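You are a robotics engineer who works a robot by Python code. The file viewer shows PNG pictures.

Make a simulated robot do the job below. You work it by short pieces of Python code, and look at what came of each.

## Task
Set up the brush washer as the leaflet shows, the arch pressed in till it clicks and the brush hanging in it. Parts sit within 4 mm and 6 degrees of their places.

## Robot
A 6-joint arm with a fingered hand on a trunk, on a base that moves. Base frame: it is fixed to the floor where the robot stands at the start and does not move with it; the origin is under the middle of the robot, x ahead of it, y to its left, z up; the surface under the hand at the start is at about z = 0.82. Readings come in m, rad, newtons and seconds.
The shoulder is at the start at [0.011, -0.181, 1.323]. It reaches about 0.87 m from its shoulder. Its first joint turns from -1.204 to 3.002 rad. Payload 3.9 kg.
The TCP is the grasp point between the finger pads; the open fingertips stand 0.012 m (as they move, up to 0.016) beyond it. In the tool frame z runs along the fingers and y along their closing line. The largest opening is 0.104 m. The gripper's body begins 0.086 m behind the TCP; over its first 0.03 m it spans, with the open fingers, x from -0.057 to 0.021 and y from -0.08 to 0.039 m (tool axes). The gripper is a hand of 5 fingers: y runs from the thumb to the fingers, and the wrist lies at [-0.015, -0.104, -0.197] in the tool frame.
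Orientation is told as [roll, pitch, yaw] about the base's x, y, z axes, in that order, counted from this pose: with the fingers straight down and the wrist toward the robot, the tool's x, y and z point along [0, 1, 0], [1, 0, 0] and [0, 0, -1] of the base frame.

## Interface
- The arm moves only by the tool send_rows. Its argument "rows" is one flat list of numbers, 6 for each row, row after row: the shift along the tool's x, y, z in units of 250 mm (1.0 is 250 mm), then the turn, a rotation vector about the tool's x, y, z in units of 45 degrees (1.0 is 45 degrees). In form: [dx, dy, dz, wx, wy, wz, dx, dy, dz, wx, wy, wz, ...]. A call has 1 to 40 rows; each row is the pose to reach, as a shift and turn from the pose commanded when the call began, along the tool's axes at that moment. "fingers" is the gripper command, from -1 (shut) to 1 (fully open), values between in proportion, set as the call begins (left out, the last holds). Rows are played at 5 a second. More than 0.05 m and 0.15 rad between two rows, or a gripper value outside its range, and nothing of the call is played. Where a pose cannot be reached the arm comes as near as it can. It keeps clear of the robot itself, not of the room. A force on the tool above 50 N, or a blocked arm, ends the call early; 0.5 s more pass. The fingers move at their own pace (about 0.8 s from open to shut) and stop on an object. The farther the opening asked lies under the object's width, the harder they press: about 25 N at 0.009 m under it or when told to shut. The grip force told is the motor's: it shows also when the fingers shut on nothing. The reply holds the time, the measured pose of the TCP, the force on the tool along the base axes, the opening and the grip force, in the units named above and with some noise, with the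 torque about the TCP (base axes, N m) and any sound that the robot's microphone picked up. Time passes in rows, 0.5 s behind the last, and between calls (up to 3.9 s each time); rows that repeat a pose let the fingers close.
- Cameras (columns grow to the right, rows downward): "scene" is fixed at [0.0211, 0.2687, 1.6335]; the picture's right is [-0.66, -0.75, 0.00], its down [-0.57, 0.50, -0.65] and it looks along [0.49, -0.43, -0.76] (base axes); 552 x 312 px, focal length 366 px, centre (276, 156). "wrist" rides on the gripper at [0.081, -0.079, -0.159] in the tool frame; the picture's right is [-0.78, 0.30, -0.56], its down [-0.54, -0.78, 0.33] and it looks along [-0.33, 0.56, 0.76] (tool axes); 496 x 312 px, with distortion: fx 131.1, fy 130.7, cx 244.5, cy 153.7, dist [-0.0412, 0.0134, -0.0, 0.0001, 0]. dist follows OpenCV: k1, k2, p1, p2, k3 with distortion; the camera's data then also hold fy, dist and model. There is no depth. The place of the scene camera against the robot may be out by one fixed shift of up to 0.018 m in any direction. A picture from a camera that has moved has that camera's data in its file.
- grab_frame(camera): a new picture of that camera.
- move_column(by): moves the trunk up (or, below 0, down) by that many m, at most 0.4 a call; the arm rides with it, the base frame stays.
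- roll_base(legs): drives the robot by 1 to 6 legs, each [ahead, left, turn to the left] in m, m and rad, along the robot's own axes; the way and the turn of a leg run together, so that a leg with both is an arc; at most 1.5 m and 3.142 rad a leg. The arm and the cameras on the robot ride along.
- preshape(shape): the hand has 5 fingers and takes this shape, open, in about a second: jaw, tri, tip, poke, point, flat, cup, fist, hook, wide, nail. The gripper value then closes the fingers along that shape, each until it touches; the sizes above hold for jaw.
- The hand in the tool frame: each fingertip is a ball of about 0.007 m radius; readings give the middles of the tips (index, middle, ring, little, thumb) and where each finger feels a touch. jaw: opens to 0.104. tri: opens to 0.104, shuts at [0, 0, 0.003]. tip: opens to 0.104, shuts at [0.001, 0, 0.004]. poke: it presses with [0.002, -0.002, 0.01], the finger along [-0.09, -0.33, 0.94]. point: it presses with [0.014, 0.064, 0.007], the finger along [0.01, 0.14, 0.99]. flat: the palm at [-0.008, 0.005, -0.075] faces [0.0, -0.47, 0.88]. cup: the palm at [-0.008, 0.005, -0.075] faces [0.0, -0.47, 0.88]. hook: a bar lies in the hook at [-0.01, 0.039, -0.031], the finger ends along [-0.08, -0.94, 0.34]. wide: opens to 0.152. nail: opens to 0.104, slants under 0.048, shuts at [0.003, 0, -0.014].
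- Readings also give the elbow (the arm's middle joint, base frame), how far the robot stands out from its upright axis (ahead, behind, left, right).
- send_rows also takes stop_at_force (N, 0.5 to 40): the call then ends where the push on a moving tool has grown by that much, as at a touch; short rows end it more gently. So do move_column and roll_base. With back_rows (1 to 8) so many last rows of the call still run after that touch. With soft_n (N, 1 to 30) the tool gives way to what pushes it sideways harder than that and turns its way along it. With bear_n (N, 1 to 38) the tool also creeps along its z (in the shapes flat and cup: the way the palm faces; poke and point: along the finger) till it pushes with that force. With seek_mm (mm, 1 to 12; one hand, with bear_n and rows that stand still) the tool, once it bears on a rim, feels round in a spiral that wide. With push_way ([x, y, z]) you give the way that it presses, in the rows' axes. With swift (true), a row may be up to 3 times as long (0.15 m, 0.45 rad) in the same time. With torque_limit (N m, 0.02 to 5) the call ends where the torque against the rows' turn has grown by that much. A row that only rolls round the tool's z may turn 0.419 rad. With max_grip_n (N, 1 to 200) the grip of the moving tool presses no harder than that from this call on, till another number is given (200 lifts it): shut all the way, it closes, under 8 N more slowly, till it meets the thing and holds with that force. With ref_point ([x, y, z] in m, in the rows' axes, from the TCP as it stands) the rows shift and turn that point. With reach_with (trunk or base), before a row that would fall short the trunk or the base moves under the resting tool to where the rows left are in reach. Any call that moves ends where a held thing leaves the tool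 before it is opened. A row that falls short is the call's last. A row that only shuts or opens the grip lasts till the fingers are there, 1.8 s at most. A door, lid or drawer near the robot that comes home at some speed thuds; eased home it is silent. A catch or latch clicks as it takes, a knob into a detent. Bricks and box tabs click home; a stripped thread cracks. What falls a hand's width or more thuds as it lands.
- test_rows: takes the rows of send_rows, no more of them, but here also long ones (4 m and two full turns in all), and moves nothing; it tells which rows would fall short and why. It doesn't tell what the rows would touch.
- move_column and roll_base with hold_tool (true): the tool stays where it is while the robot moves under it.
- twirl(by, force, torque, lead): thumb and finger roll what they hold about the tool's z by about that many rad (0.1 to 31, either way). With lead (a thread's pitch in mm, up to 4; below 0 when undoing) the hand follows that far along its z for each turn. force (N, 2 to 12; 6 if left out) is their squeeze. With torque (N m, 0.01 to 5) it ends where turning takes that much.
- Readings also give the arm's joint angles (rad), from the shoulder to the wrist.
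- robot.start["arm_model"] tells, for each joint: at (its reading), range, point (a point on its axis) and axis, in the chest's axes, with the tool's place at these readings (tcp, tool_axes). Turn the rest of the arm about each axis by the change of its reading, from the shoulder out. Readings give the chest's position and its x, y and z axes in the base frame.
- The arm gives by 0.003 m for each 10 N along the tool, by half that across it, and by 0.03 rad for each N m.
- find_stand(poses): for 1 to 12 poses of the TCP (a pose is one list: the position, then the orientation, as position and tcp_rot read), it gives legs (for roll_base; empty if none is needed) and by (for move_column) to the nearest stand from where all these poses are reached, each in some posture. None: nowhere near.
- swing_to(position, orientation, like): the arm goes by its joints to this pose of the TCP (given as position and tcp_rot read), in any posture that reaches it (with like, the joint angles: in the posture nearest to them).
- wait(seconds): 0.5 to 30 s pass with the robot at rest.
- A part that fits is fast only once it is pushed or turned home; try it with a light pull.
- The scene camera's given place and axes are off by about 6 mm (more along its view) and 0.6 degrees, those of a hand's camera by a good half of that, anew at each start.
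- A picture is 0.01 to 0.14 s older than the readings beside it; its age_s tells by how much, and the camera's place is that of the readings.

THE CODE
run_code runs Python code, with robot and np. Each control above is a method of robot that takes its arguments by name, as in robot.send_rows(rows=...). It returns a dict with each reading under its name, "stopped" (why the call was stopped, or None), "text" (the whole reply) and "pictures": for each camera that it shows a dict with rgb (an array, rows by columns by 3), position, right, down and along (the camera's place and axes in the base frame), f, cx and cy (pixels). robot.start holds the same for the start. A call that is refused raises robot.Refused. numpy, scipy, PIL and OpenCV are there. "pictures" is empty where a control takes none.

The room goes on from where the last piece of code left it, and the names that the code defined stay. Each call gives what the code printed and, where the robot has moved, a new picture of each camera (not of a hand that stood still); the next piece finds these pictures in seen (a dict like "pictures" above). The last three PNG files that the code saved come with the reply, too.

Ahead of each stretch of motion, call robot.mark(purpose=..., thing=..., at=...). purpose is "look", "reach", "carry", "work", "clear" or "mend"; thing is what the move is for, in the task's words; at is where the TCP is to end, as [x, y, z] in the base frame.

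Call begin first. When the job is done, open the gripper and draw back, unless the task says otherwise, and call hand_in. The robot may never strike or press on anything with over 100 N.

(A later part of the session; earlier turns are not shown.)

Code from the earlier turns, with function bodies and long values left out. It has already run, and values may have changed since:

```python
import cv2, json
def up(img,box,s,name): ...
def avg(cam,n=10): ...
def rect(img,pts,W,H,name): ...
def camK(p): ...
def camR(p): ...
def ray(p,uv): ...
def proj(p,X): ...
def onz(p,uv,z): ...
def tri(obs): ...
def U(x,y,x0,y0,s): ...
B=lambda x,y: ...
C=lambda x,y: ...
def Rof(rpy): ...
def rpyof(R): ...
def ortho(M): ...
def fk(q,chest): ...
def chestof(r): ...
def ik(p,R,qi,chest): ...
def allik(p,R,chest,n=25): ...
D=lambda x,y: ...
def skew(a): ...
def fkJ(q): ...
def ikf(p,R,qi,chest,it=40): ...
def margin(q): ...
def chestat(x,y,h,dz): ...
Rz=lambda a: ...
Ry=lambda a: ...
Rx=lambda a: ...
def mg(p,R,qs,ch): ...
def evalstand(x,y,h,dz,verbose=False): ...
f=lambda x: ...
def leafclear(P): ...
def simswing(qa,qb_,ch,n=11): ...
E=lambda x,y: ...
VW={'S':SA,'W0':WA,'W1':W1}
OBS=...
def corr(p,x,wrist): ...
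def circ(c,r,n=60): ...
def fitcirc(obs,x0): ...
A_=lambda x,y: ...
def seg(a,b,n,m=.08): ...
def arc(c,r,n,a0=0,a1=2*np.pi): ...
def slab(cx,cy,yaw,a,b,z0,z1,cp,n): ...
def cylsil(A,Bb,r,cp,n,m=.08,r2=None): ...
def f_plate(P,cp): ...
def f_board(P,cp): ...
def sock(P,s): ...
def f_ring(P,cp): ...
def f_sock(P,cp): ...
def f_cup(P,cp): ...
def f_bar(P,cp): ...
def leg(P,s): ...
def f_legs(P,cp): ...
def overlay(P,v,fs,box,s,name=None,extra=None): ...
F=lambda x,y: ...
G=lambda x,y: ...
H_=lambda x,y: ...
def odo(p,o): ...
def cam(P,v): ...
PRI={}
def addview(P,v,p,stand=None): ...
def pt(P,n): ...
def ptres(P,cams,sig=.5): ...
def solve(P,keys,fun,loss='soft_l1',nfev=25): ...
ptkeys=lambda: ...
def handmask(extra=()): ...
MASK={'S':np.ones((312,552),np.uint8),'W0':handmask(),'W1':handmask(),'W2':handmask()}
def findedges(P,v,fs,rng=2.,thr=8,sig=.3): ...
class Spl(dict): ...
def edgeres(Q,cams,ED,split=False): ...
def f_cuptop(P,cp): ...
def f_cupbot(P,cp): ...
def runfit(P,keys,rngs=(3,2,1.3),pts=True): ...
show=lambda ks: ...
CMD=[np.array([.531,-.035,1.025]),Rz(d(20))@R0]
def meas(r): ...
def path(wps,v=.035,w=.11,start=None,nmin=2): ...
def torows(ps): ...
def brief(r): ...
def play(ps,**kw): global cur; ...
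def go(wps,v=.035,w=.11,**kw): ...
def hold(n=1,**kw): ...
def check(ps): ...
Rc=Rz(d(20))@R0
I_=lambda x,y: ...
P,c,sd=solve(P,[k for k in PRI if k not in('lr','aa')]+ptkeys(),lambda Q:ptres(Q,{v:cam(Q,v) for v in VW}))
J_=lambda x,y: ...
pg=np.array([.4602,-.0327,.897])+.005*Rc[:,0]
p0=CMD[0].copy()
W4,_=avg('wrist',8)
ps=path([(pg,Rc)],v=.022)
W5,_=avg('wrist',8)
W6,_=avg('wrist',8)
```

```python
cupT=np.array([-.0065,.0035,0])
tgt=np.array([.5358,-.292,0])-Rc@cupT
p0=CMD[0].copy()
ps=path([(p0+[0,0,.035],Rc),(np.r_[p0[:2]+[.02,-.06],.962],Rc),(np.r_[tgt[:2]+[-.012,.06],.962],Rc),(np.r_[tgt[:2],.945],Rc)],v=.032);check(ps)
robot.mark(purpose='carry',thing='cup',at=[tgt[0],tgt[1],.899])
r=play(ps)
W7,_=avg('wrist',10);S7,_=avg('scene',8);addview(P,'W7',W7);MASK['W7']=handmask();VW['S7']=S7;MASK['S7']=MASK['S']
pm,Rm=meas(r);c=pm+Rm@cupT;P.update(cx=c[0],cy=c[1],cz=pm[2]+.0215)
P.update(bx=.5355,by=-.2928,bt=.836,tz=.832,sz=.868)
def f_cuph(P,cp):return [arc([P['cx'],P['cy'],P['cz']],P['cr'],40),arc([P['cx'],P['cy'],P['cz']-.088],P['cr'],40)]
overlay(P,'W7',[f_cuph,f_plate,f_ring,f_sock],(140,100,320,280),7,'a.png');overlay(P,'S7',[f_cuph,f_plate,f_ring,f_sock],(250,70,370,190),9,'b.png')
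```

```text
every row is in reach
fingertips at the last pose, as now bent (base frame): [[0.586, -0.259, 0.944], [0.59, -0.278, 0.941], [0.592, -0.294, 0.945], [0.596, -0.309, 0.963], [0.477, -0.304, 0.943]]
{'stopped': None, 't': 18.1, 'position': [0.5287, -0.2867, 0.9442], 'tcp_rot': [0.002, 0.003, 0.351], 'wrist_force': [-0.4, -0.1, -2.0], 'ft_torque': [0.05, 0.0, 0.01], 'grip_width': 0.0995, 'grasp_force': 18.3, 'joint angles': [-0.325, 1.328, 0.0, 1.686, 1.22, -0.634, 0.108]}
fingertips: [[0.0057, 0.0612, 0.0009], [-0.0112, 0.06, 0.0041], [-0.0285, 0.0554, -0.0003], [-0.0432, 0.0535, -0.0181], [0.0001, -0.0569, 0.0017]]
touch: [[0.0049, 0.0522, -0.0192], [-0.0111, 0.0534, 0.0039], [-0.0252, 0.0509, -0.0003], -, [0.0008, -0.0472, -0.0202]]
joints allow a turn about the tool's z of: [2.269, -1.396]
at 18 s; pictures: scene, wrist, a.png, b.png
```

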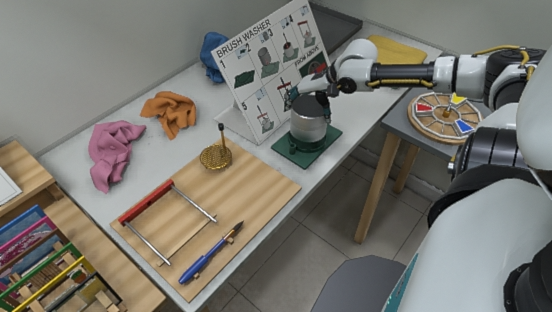

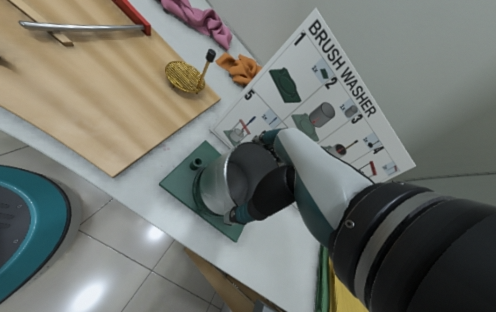

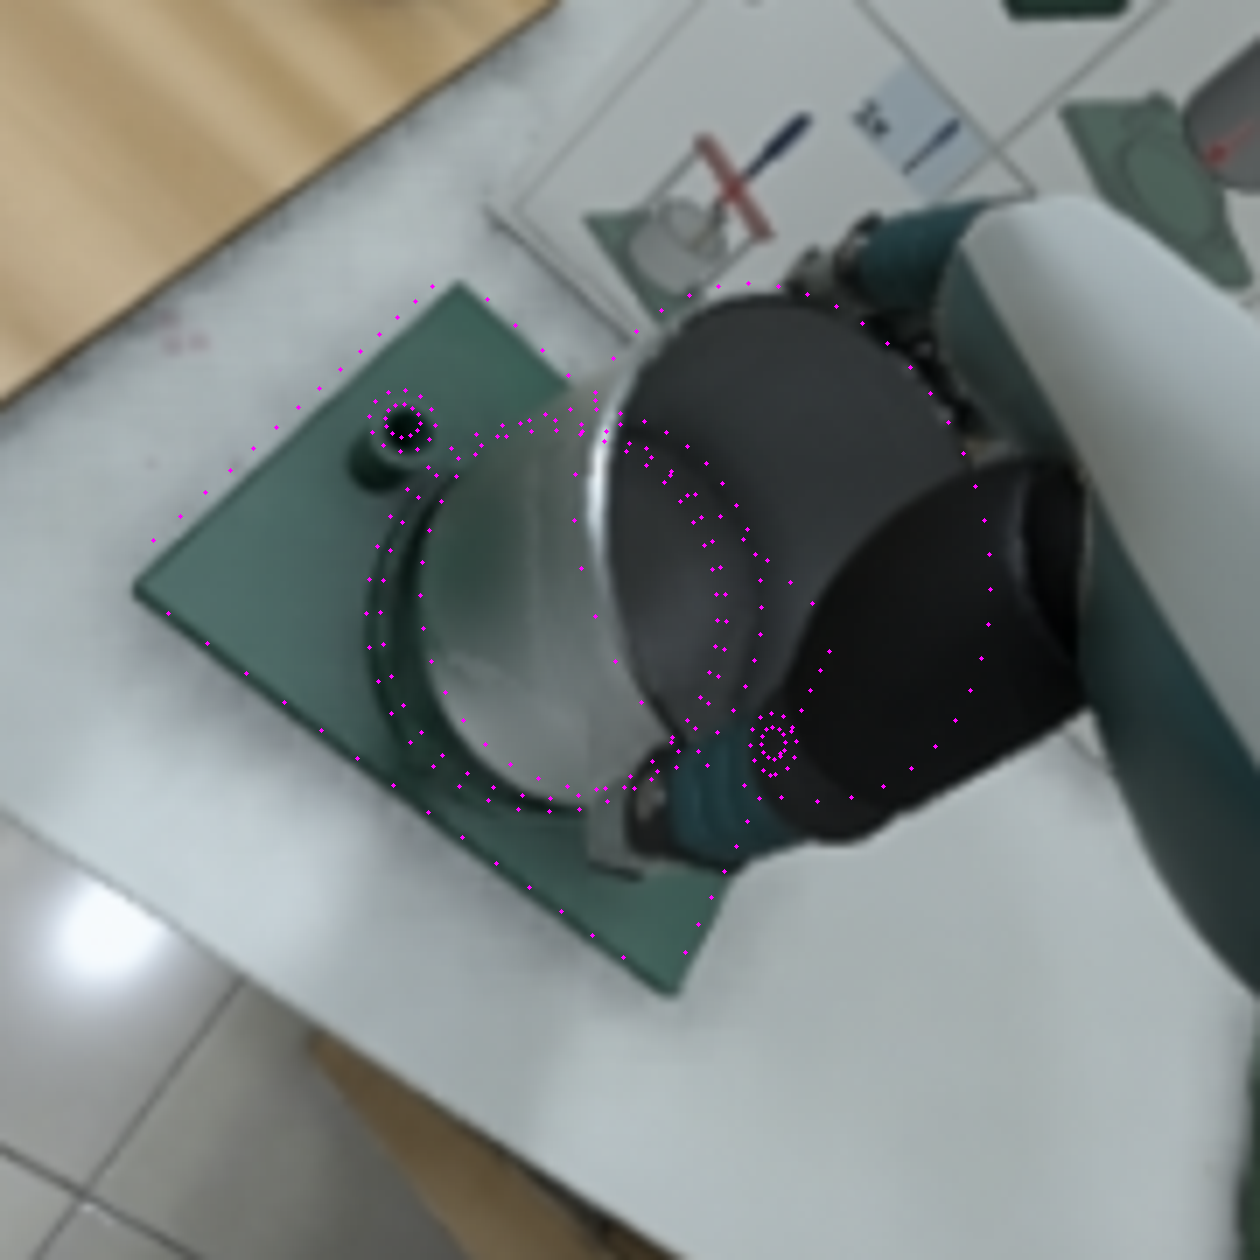

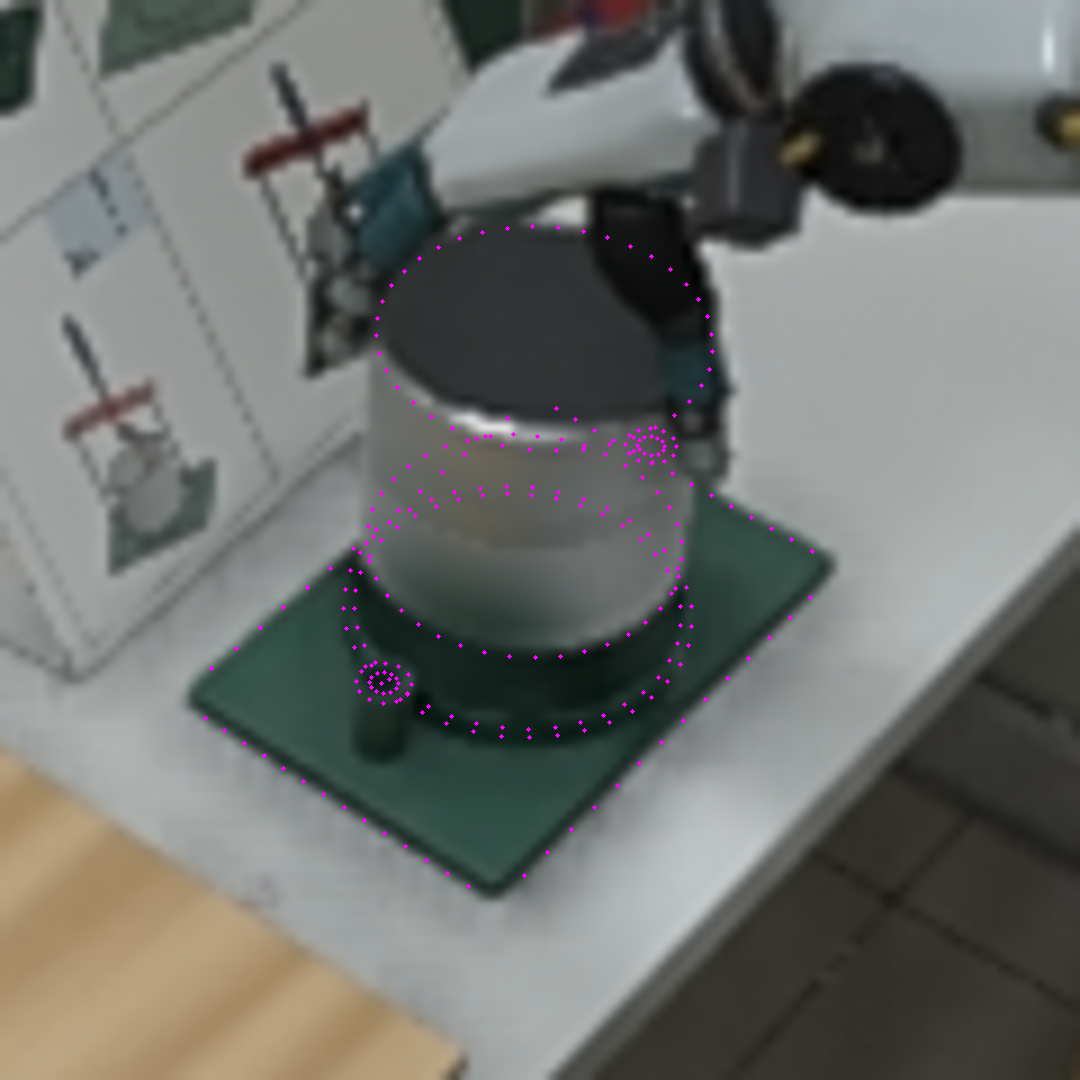

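```python
for n,xy in dict(c_nl=(1053,968),c_nr=(1239,1110),sockL=(1146,892),sockR=(1276,1003),legR=(760,574),legL=(526,366),hole=(853,357),btip=(760,702)).items():OBS[n]['W4']=I_(*xy)
for n,xy in dict(c_nl=(1124,992),c_nr=(1328,1155),bd_nr=(1031,1004),legR=(789,527),legL=(508,269),hole=(886,294),btip=(796,680),knob=(1265,533)).items():OBS[n]['W5']=I_(*xy)
K_=lambda x,y:U(x,y,140,100,7)
for n,xy in dict(c_nl=(134,587),c_nr=(673,996),c_fl=(460,281),sockL=(405,429)).items():OBS[n]['W7']=K_(*xy)
OBS['leafTL']['W7']=(315.5,7.5);OBS['knob']['W7']=(210.3,55.5);OBS['bd_nr']['W7']=(113,176);OBS['bd_fr']['W7']=(220,98)
OBS['bd_nl']={'S':H_(447,1015),'W4':I_(229,423),'W5':I_(91,299)}
X=tri([(cam(P,v),uv) for v,uv in OBS['bd_nl'].items()])[0];P.update(bd_nlX=X[0],bd_nlY=X[1],bd_nlZ=X[2])
for k in('lr','aa'):PRI.pop(k,None)
def allcams(Q):return {v:cam(Q,v) for v in VW}
def ptres(P,cams,sig=.6):
    o=[]
    for v in cams:
        ns=[n for n in OBS if v in OBS[n]]
        if ns:o.append(((proj(cams[v],[pt(P,n) for n in ns])-np.array([OBS[n][v] for n in ns]))/sig).ravel())
    return np.concatenate(o)
P,c,sd=solve(P,list(PRI)+ptkeys(),lambda Q:ptres(Q,allcams(Q)));print(c)
show([k for k in PRI if k[0]!='W'])
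for v in VW:
    if v+'_0' in P:print(v,np.round([P[v+'_%d'%i]*1000 for i in range(6)],1))
for n in OBS:print(n,pt(P,n),{v:np.round(proj(cam(P,v),pt(P,n))[0]-uv,1).tolist() for v,uv in OBS[n].items()})
```

```text
29.127917540646955
s0 -0.0095(6.0), w0 0.0001(2.9), s1 0.0012(6.8), w1 -0.0005(3.0), s2 0.0084(4.6), w2 -0.0001(2.9), s3 0.0033(6.4), w3 0.0007(3.5), s4 -0.0031(5.6), w4 -0.0004(3.0), s5 -0.0072(4.8), w5 -0.0077(3.8), o0x 0.0048(2.4), o0y 0.0008(2.8), o0h 0.0007(3.9)
W0 [-0.  -0.   0.   0.1  0.4  0.1]
W1 [ 0.3  0.3  0.1 -5.7  4.4 -1. ]
W2 [-0.1  0.4  0.  -2.7 -1.8  0.2]
W3 [ 0.  -0.1  0.3  0.2 -0.1  0.5]
W4 [ 0.  -0.1 -0.3  0.5  0.2 -0.1]
W5 [-0.1 -0.1  0.   1.2 -0.8 -0.6]
W6 [-0.  0. -0. -0.  0.  0.]
W7 [-0.  -0.3 -0.2  5.5 -0.3  0.1]
c_fl [ 0.5875 -0.1916  0.8328] {'S': [-1.0, -0.0], 'W0': [0.2, 0.1], 'W1': [-0.2, -0.0], 'W3': [0.5, 0.0], 'W7': [-0.4, 0.3]}
c_nl [ 0.4616 -0.2103  0.8311] {'S': [0.2, 1.5], 'W0': [0.3, -0.0], 'W1': [0.0, -0.2], 'W2': [-0.4, 0.0], 'W3': [0.6, 0.6], 'W4': [-0.1, -0.2], 'W5': [0.1, -0.0], 'W7': [-0.2, -0.5]}
c_nr [ 0.4895 -0.3967  0.8355] {'S': [0.1, -0.5], 'W0': [-0.2, 0.1], 'W1': [-0.1, 0.1], 'W2': [-0.5, -0.2], 'W4': [-0.1, 0.4], 'W5': [-0.1, -0.0], 'W7': [0.5, -0.2]}
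c_fr [ 0.614  -0.3787  0.8353] {'S': [0.1, -0.2], 'W0': [0.1, -0.2], 'W2': [-0.4, 0.1]}
sockL [ 0.5274 -0.2221  0.8654] {'S': [0.1, 0.2], 'W0': [-0.3, 0.0], 'W1': [1.4, 0.1], 'W2': [-0.1, -0.0], 'W3': [-0.2, 0.0], 'W4': [0.4, -0.3], 'W7': [-0.1, 0.1]}
sockR [ 0.5488 -0.3649  0.8681] {'S': [0.1, 0.2], 'W0': [-0.3, -0.0], 'W1': [0.1, 0.1], 'W2': [0.7, -0.1], 'W3': [-0.4, -0.4], 'W4': [0.4, 0.5]}
leafTL [ 0.7652 -0.145   1.0888] {'S': [-0.2, 0.2], 'W1': [0.4, 0.3], 'W2': [0.1, 0.3], 'W3': [-0.2, 0.0], 'W7': [-0.1, -0.3]}
bd_nr [ 0.4232 -0.1617  0.8311] {'S': [0.1, -0.2], 'W1': [0.3, 0.9], 'W2': [-0.0, -0.3], 'W3': [-0.2, -0.1], 'W5': [0.1, -0.1], 'W7': [-0.2, -0.1]}
bd_fr [ 0.7132 -0.1148  0.8349] {'S': [-0.2, -0.0], 'W1': [-0.2, 0.2], 'W2': [-0.1, 0.1], 'W7': [0.3, -0.1]}
knob [ 0.6546 -0.0772  0.9401] {'S': [-0.2, 0.1], 'W1': [0.2, 0.2], 'W2': [-0.2, 0.3], 'W5': [-0.1, -0.1], 'W7': [0.2, -0.3]}
legR [0.4767 0.0755 0.8481] {'S': [-0.1, -0.1], 'W1': [0.0, -0.1], 'W2': [-0.1, 0.6], 'W3': [0.2, -0.1], 'W4': [-0.2, -0.1], 'W5': [-0.1, 0.1]}
hole [0.6339 0.1728 0.8478] {'S': [0.1, -0.3], 'W1': [0.1, 0.1], 'W2': [0.5, 0.3], 'W3': [-0.3, 0.2], 'W4': [-0.5, -0.6], 'W5': [-0.1, -0.3]}
legL [0.4551 0.2178 0.8457] {'S': [0.3, 0.1], 'W2': [-0.3, 0.1], 'W3': [0.3, -0.1], 'W4': [-0.1, -0.1], 'W5': [-0.0, -0.0]}
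btip [0.4349 0.0219 0.8474] {'S': [0.3, 0.2], 'W2': [0.3, 0.8], 'W3': [-0.1, -0.2], 'W4': [0.6, -0.0], 'W5': [-0.3, -0.3]}
bd_nl [0.3611 0.2298 0.8303] {'S': [-0.2, -0.2], 'W4': [-0.1, -0.1], 'W5': [-0.0, 0.2]}
at 18 s; pictures: none, as the robot has not moved
```

```python
def hull(P,v,pts,dil=5):
    m=np.ones(VW[v]['rgb'].shape[:2],np.uint8);cv2.fillConvexPoly(m,cv2.convexHull(np.int32(np.round(proj(cam(P,v),pts)))),0);return cv2.erode(m,np.ones((dil,dil),np.uint8))
P.update(bx=.538,by=-.294,bt=.8335,tz=.8295,sz=.8667,rz=.842,byaw=.147,ba=.0642,bb=.0945,sd=.0722,dt=.8335,hx=c[0] if 0 else .5345,hy=-.2918,hz=.9655,hh=.088,hbx=0.,hby=0.)
cupP=np.vstack([a for a,b in f_cuph(P,0)])
hm=np.ones((312,496),np.uint8);cv2.fillPoly(hm,[np.int32([[248,130],[285,120],[385,175],[496,185],[496,312],[335,312],[322,255],[296,205],[262,224],[236,230],[219,226],[220,207],[238,198],[250,172],[272,160],[262,146]])],0)
MASK['W7']=hm*hull(P,'W7',cupP);VW['W7c']=VW['W7']
MASK['S7']=hull(P,'S7',cupP,3)
sm=np.ones((312,552),np.uint8);cv2.fillPoly(sm,[np.int32([[313,85],[335,85],[335,128],[320,128]])],0)
USE={'S':[f_plate],'W0':[f_plate],'W1':[f_plate],'W2':[f_plate],'W3':[f_plate],'W4':[f_plate],'W5':[f_plate],'W7':[f_plate]}
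del VW['W7c']
for v in('S','W0','W1','W2','W3','W4','W5','W7'):
    for sg in(1,-1):MASK[v]=MASK[v]*hull(P,v,np.vstack([circ(sock(P,sg),.009),circ(sock(P,sg)-[0,0,.03],.009)]),3)
for v in VW:
    if v+'_0' in P:
        for i in(3,4,5):PRI[v+'_%d'%i]=(0,.003)
def f_ht(P,cp):return [arc([P['hx'],P['hy'],P['hz']],P['cr']-.0025,40)]
def f_hb(P,cp):
    a=np.arctan2(cp[1]-P['hy'],cp[0]-P['hx']);return [arc([P['hx']+P['hbx'],P['hy']+P['hby'],P['hz']-P['hh']],P['cr'],24,a-1.1,a+1.1)]
PRI.update(hbx=(0,.001),hby=(0,.001),cr=(.0507,.0005),hh=(.088,.002))
for rng in(2.5,1.5,1.2):
    ED=sum([findedges(P,v,USE[v],rng) for v in USE],[])
    m1,m2=MASK['W7'],MASK['S7'];MASK['W7'],MASK['S7']=hm,sm
    ED+=findedges(P,'W7',[f_ht,f_hb],rng)+findedges(P,'S7',[f_ht,f_hb],rng);MASK['W7'],MASK['S7']=m1,m2
    P,c,sd=solve(P,list(PRI)+ptkeys()+'bx by bt tz byaw ba bb hx hy hz'.split(),lambda Q:(lambda cs:np.r_[edgeres(Q,cs,ED),ptres(Q,cs)])(allcams(Q)),'cauchy',8);print(c)
show('bx by bt tz byaw ba bb hx hy hz hbx hby cr hh'.split());show([k for k in PRI if k[0] in 'swo'])
print([(e[0],e[1].__name__,e[2],len(x),round(float(np.median(x))*.3,2),round(float(np.std(x))*.3,2)) for e,x in zip(ED,edgeres(P,allcams(P),ED,True))])
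for n in('sockL','sockR'):print(pt(P,n))
overlay(P,'W7',[f_ht,f_hb,f_plate,f_sock],(140,100,320,280),7,'a.png');overlay(P,'S7',[f_ht,f_hb,f_plate,f_sock],(250,70,370,190),9,'b.png');overlay(P,'W0',[f_ring,f_plate,f_sock],(35,95,185,190),9,'c.png')
```

```text
182.6733761104307
67.44067688037161
64.00660985442514
bx 0.5387(3.2), by -0.2948(3.2), bt 0.8342(3.4), tz 0.8267(3.2), byaw 0.1461(3.8), ba 0.0648(0.3), bb 0.0951(0.5), hx 0.5365(3.2), hy -0.2937(3.2), hz 0.9654(3.2), hbx -0.0004(0.7), hby 0.0017(0.5), cr 0.0527(0.4), hh 0.0851(1.1)
s0 -0.0075(5.3), w0 0.0004(3.0), s1 0.0067(4.9), w1 -0.0003(3.0), s2 0.0026(4.2), w2 0.0000(2.9), s3 0.0079(4.0), w3 0.0023(3.1), s4 -0.0058(4.5), w4 -0.0010(2.7), s5 -0.0031(3.2), w5 -0.0052(3.4), o0x 0.0051(2.4), o0y 0.0009(2.6), o0h -0.0002(3.4)
[('S', 'f_plate', 0, 14, 0.05, 0.05), ('S', 'f_plate', 1, 14, 0.08, 0.05), ('S', 'f_plate', 2, 9, 0.05, 0.07), ('S', 'f_plate', 3, 14, 0.11, 0.09), ('W0', 'f_plate', 0, 11, 0.03, 0.06), ('W0', 'f_plate', 1, 14, -0.06, 0.08), ('W0', 'f_plate', 2, 14, 0.06, 0.19), ('W0', 'f_plate', 3, 14, -0.1, 0.15), ('W1', 'f_plate', 0, 14, -0.06, 0.04), ('W1', 'f_plate', 1, 14, -0.02, 0.1), ('W1', 'f_plate', 2, 4, -0.02, 0.03), ('W1', 'f_plate', 3, 11, -0.08, 0.07), ('W2', 'f_plate', 1, 14, 0.0, 0.07), ('W2', 'f_plate', 2, 11, -0.06, 0.1), ('W2', 'f_plate', 3, 10, 0.02, 0.03), ('W3', 'f_plate', 0, 14, -0.04, 0.11), ('W3', 'f_plate', 1, 7, 0.05, 0.04), ('W3', 'f_plate', 2, 3, -0.34, 0.09), ('W3', 'f_plate', 3, 6, 0.11, 0.05), ('W4', 'f_plate', 0, 4, 0.04, 0.02), ('W4', 'f_plate', 1, 14, 0.01, 0.06), ('W4', 'f_plate', 2, 6, 0.02, 0.03), ('W5', 'f_plate', 0, 8, -0.02, 0.08), ('W5', 'f_plate', 1, 14, 0.02, 0.04), ('W7', 'f_plate', 0, 14, 0.02, 0.08), ('W7', 'f_plate', 1, 14, -0.03, 0.08), ('W7', 'f_plate', 2, 3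, 0.0, 0.12), ('W7', 'f_plate', 3, 3, -0.01, 0.09), ('W7', 'f_ht', 0, 14, 0.12, 0.49), ('W7', 'f_hb', 0, 22, -0.04, 0.24), ('S7', 'f_ht', 0, 24, -0.07, 0.47), ('S7', 'f_hb', 0, 24, -0.02, 0.12)]
[ 0.5279 -0.2221  0.8649]
[ 0.5493 -0.3654  0.8673]
at 18 s; pictures: a.png, b.png, c.png
```

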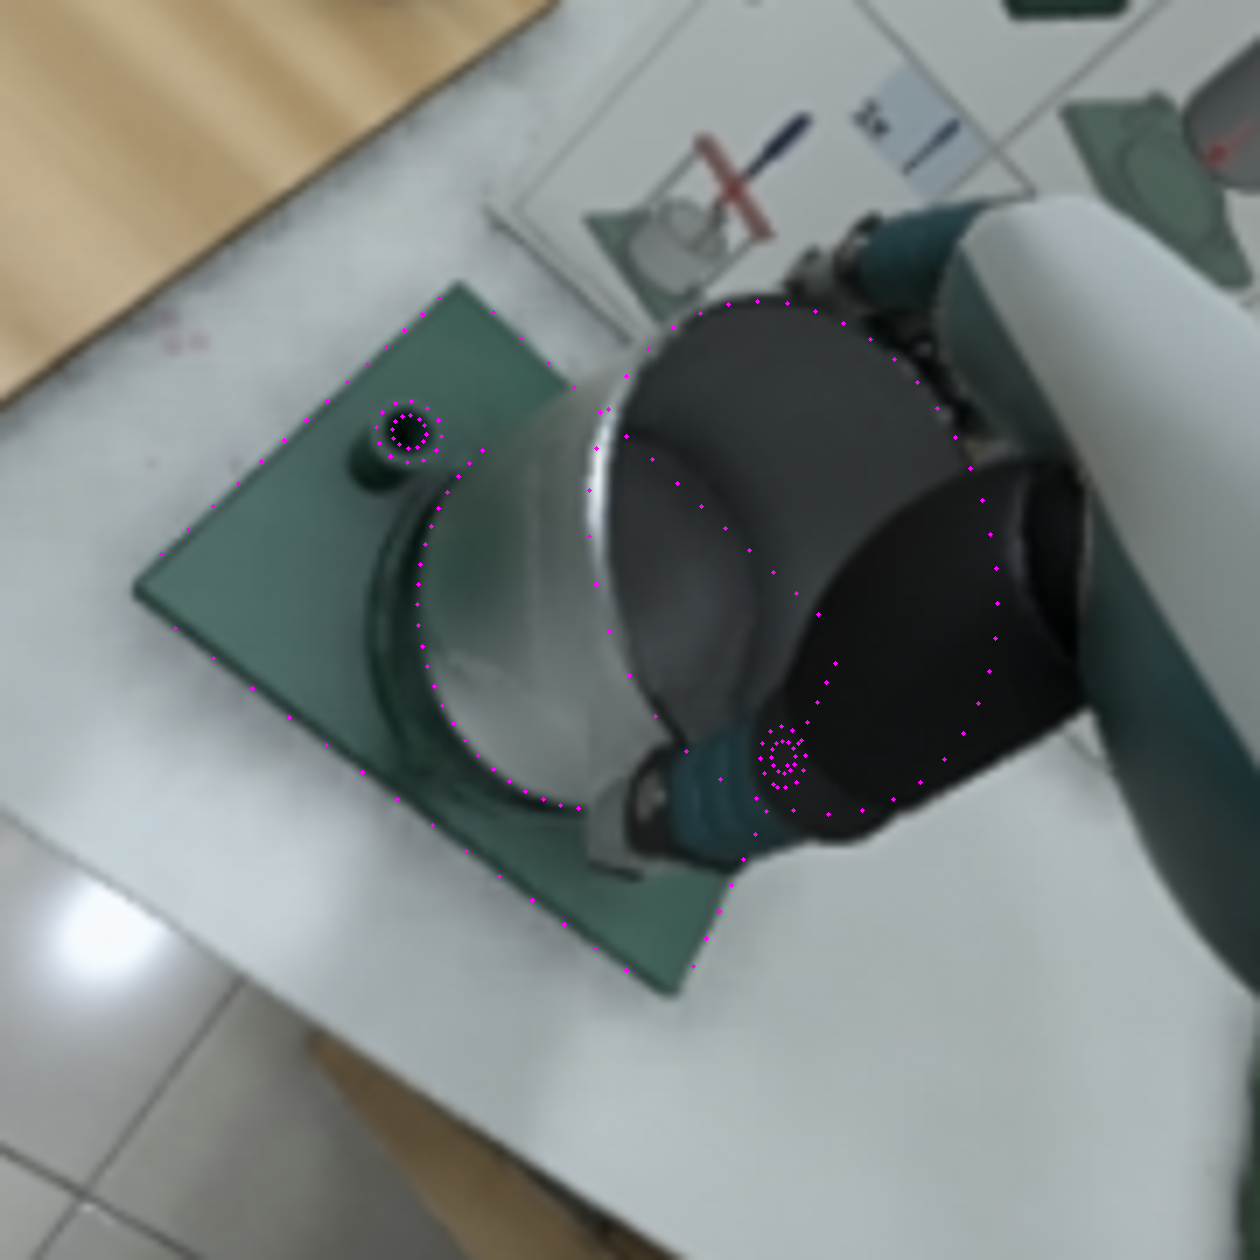

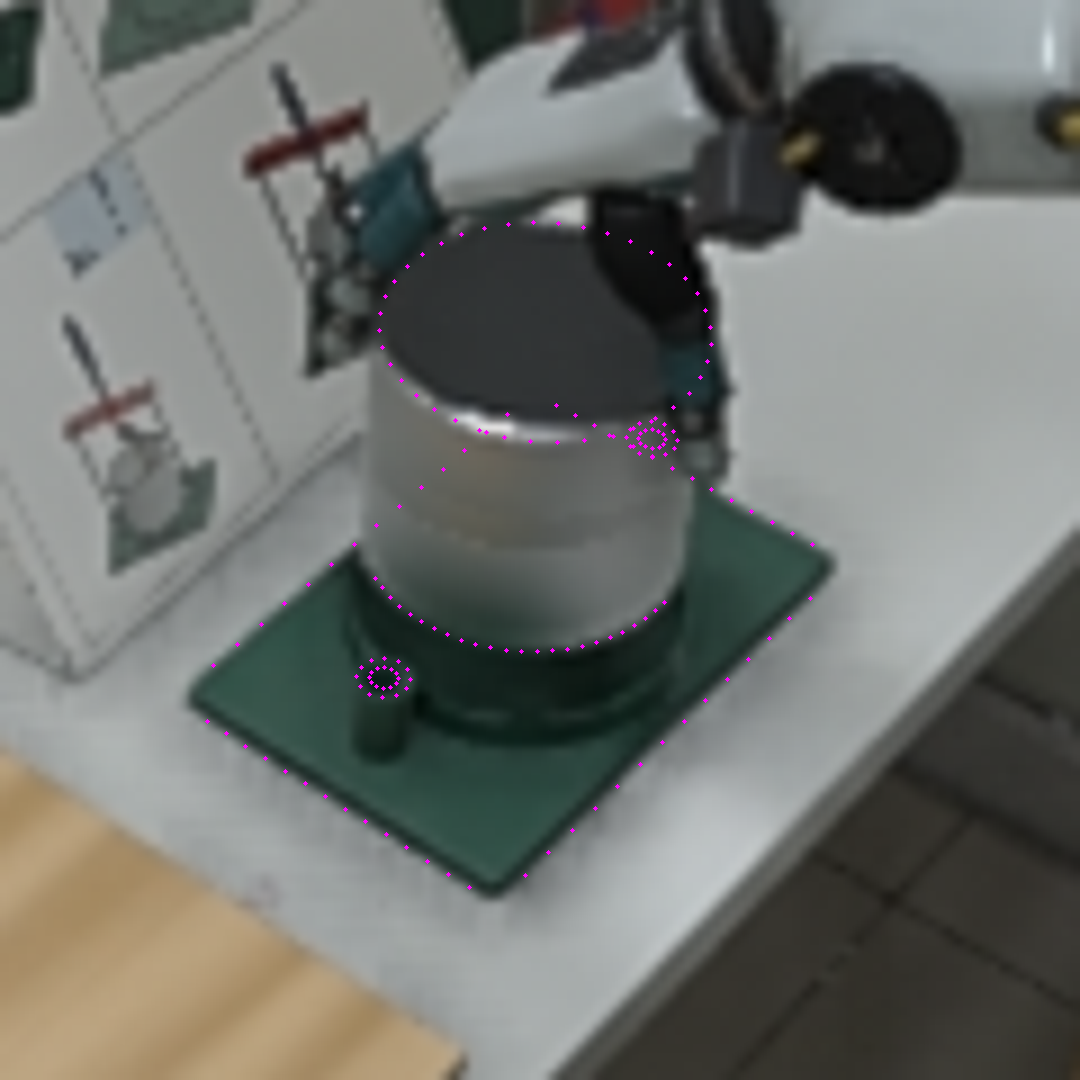

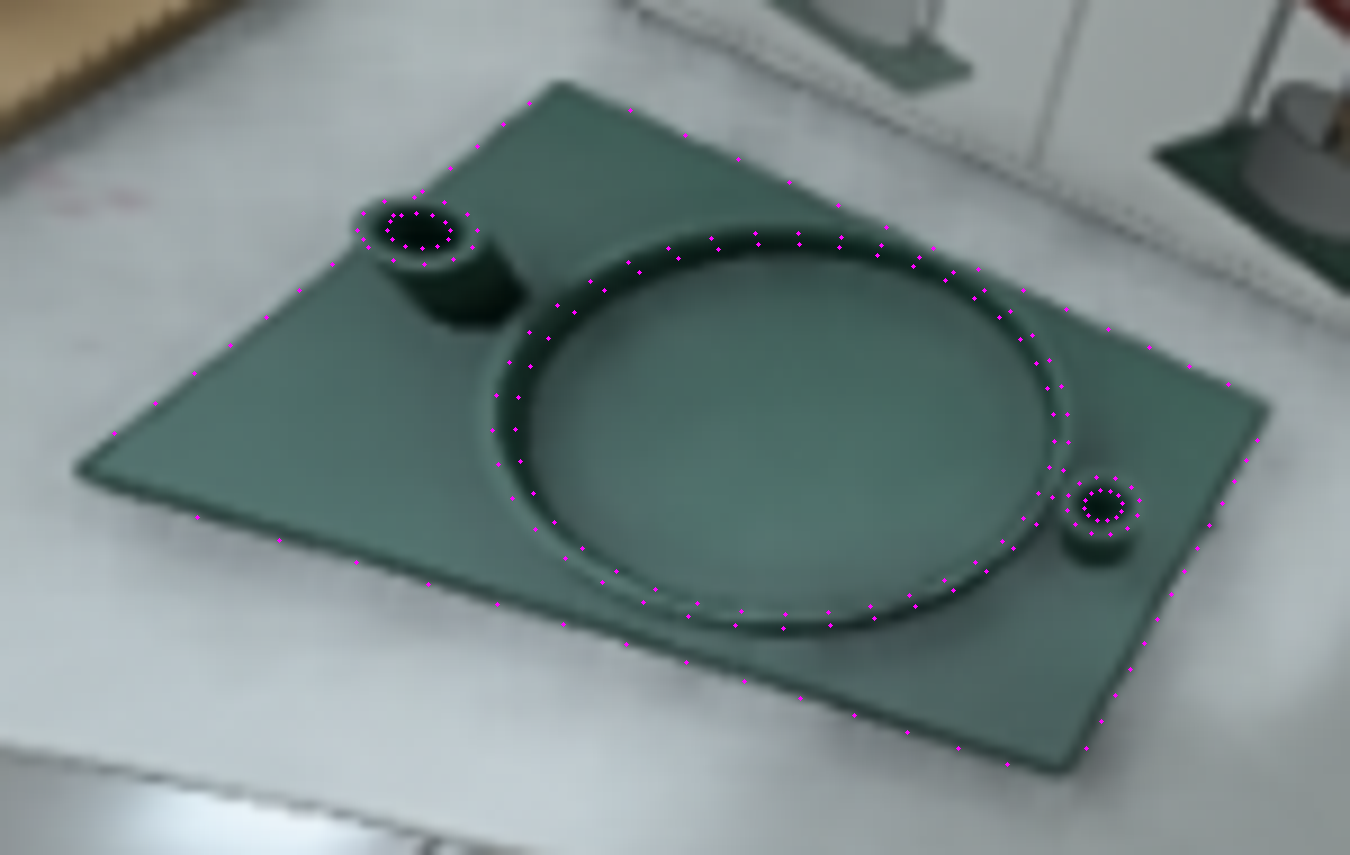

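```python
xy=CMD[0][:2]+[.0026,-.0024]
robot.mark(purpose='carry',thing='cup',at=[xy[0],xy[1],.899])
ps=path([(np.r_[xy,.925],Rc),(np.r_[xy,.893],Rc)],v=.012)
r=play(ps,stop_at_force=4)
W8,_=avg('wrist',8);S8,_=avg('scene',8);addview(P,'W8',W8);VW['S8']=S8
up(W8['rgb'],(140,100,320,280),6,'a.png');up(S8['rgb'],(250,70,370,190),8,'b.png')
```

```text
{'stopped': "stopped in row 6: the force on the tool changed by as much as was asked; the commanded pose now lies on the row's line, as far along as the tool got", 't': 20.6, 'position': [0.5326, -0.2912, 0.9057], 'tcp_rot': [-0.002, 0.001, 0.35], 'wrist_force': [0.7, 0.0, -2.0], 'ft_torque': [-0.02, -0.05, 0.01], 'grip_width': 0.0998, 'grasp_force': 17.6, 'joint angles': [-0.168, 1.105, 0.0, 1.587, 1.127, -0.763, -0.051]}
fingertips: [[0.0061, 0.0605, 0.0017], [-0.011, 0.058, 0.0049], [-0.0276, 0.055, 0.0009], [-0.0432, 0.0535, -0.0181], [0.0001, -0.0569, 0.0017]]
touch: [[0.0053, 0.0522, -0.0183], [-0.0115, 0.0538, 0.0046], [-0.026, 0.0512, 0.0015], -, [0.0004, -0.0481, -0.0199]]
joints allow a turn about the tool's z of: [2.967, -1.222]
stopped in row 6: the force on the tool changed by as much as was asked; the commanded pose now lies on the row's line, as far along as the tool got
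at 21 s; pictures: scene, wrist, a.png, b.png
```

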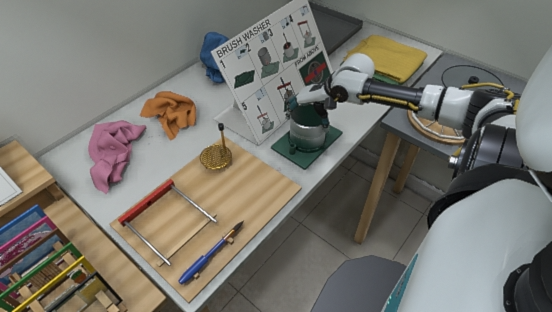

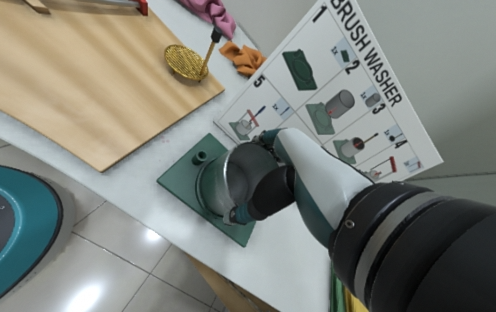

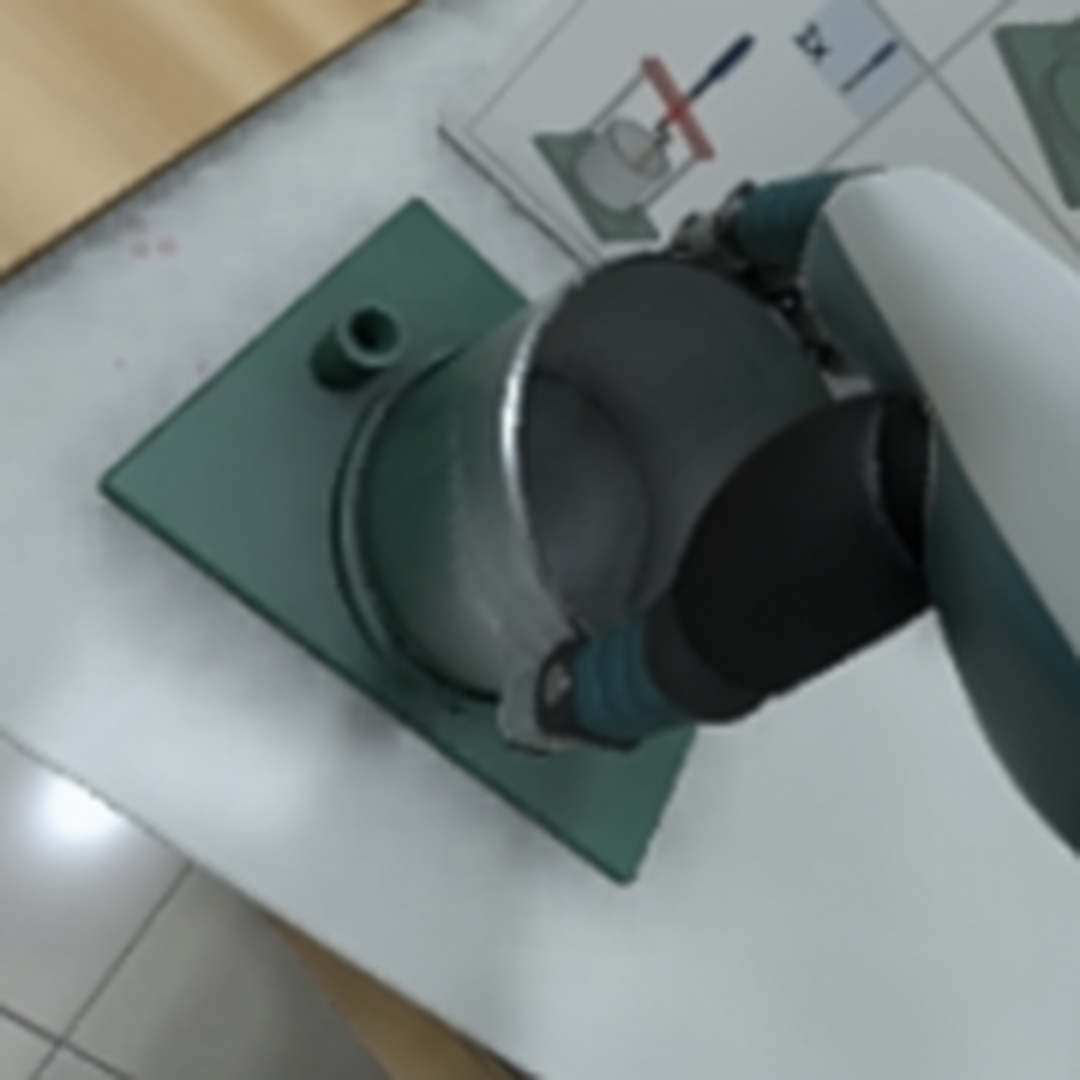

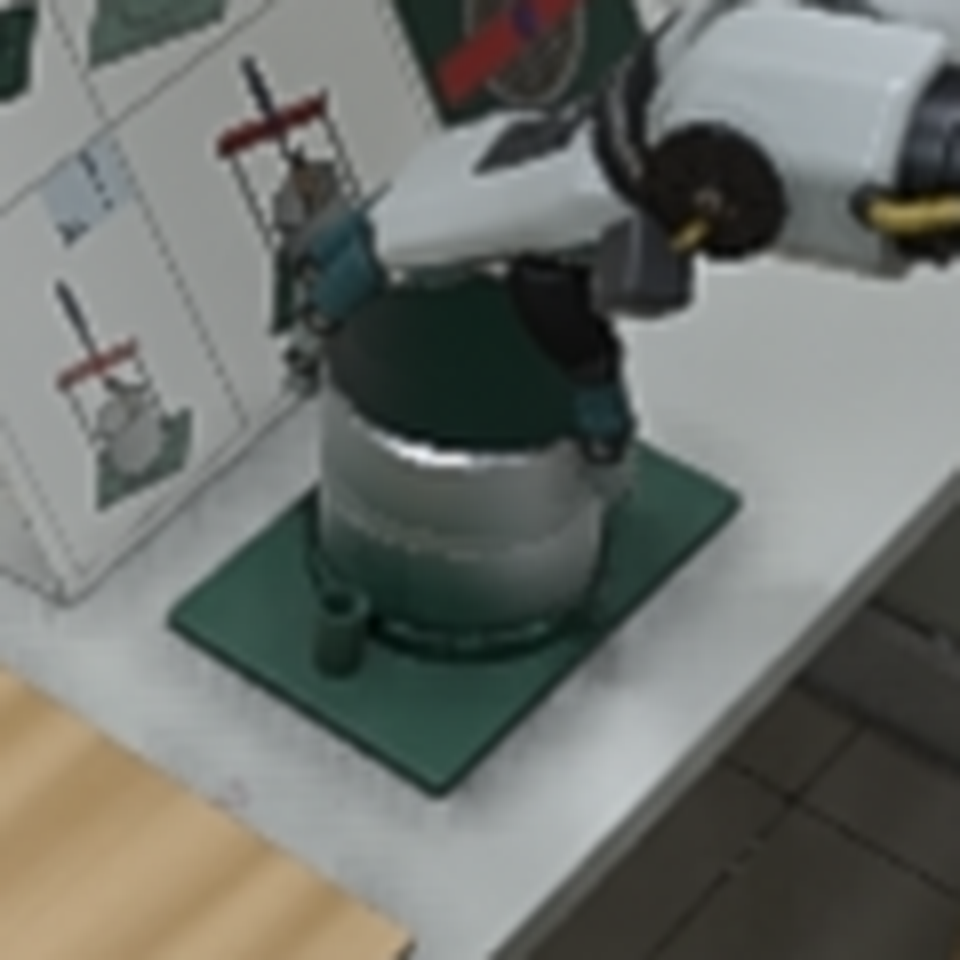

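```python
def f_ring(P,cp):return [arc([P['bx'],P['by'],P['rz']],P['rri'],48),arc([P['bx'],P['by'],P['rz']],P['rro'],48)]
P.update(rri=.0555,rro=.0585,rz=.843)
# ring size from the start pictures
def f_rin(P,cp):
    a=np.arctan2(cp[1]-P['by'],cp[0]-P['bx'])+np.pi;return [arc([P['bx']+P['rdx'],P['by']+P['rdy'],P['rz']],P['rri'],16,a-1,a+1),arc([P['bx']+P['rdx'],P['by']+P['rdy'],P['bt']],P['rri'],16,a-1,a+1),arc([P['bx']+P['rdx'],P['by']+P['rdy'],P['rz']],P['rri']+P['rw'],16,a+np.pi-1,a+np.pi+1),arc([P['bx']+P['rdx'],P['by']+P['rdy'],P['bt']],P['rri']+P['rw'],16,a+np.pi-1,a+np.pi+1)]
P.update(rdx=0,rdy=0,rw=.003)
for rng in(1.,.8):
    ED=sum([findedges(P,v,[f_rin],rng,thr=5) for v in('W0','W1','W2','W3','W4','S')],[]);cs=allcams(P)
    P,c,sd=solve(P,'rdx rdy rri rw rz'.split(),lambda Q:edgeres(Q,cs,ED),'cauchy')
show('rdx rdy rri rw rz'.split())
P.update(hx=P['hx']+.0039,hy=P['hy']-.0045,hz=P['hz']-.0385)
cupP=np.vstack([circ([P['hx'],P['hy'],P['hz']-z],.053) for z in(0,.088)])
MASK['W8']=hm*hull(P,'W8',cupP);MASK['S8']=sm
for rng in(2.5,1.2):
    ED=findedges(P,'W8',[f_plate],rng)
    P,c,sd=solve(P,['W8_%d'%i for i in range(6)],lambda Q:edgeres(Q,{'W8':cam(Q,'W8')},ED),'cauchy')
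show(['W8_%d'%i for i in range(6)]);USE['W8']=[f_plate]
m=MASK['W8'];MASK['W8']=hm;cs=allcams(P)
for rng in(1.5,1.):
    ED=findedges(P,'W8',[f_ht,f_hb],rng,thr=5)+findedges(P,'S8',[f_ht],rng)
    P,c,sd=solve(P,'hx hy hz'.split(),lambda Q:edgeres(Q,cs,ED),'cauchy')
MASK['W8']=m
show('hx hy hz hbx hby bx by'.split())
overlay(P,'W8',[f_ht,f_hb,f_plate,f_rin],(170,130,280,240),11,'a.png');overlay(P,'S8',[f_ht,f_hb,f_plate,f_rin],(270,90,350,175),12,'b.png');overlay(P,'W0',[f_rin,f_plate,f_sock],(35,95,185,190),9,'c.png')
```

```text
rdx -0.0000(0.2), rdy -0.0001(0.1), rri 0.0545(0.2), rw 0.0031(0.3), rz 0.8474(0.2)
W8_0 0.0001(0.5), W8_1 -0.0006(0.6), W8_2 -0.0001(0.3), W8_3 0.0007(2.2), W8_4 0.0017(1.9), W8_5 0.0023(2.6)
hx 0.5399(0.3), hy -0.2974(0.3), hz 0.9308(0.8), hbx -0.0004(0.0), hby 0.0017(0.0), bx 0.5387(0.0), by -0.2948(0.0)
at 21 s; pictures: a.png, b.png, c.png
```

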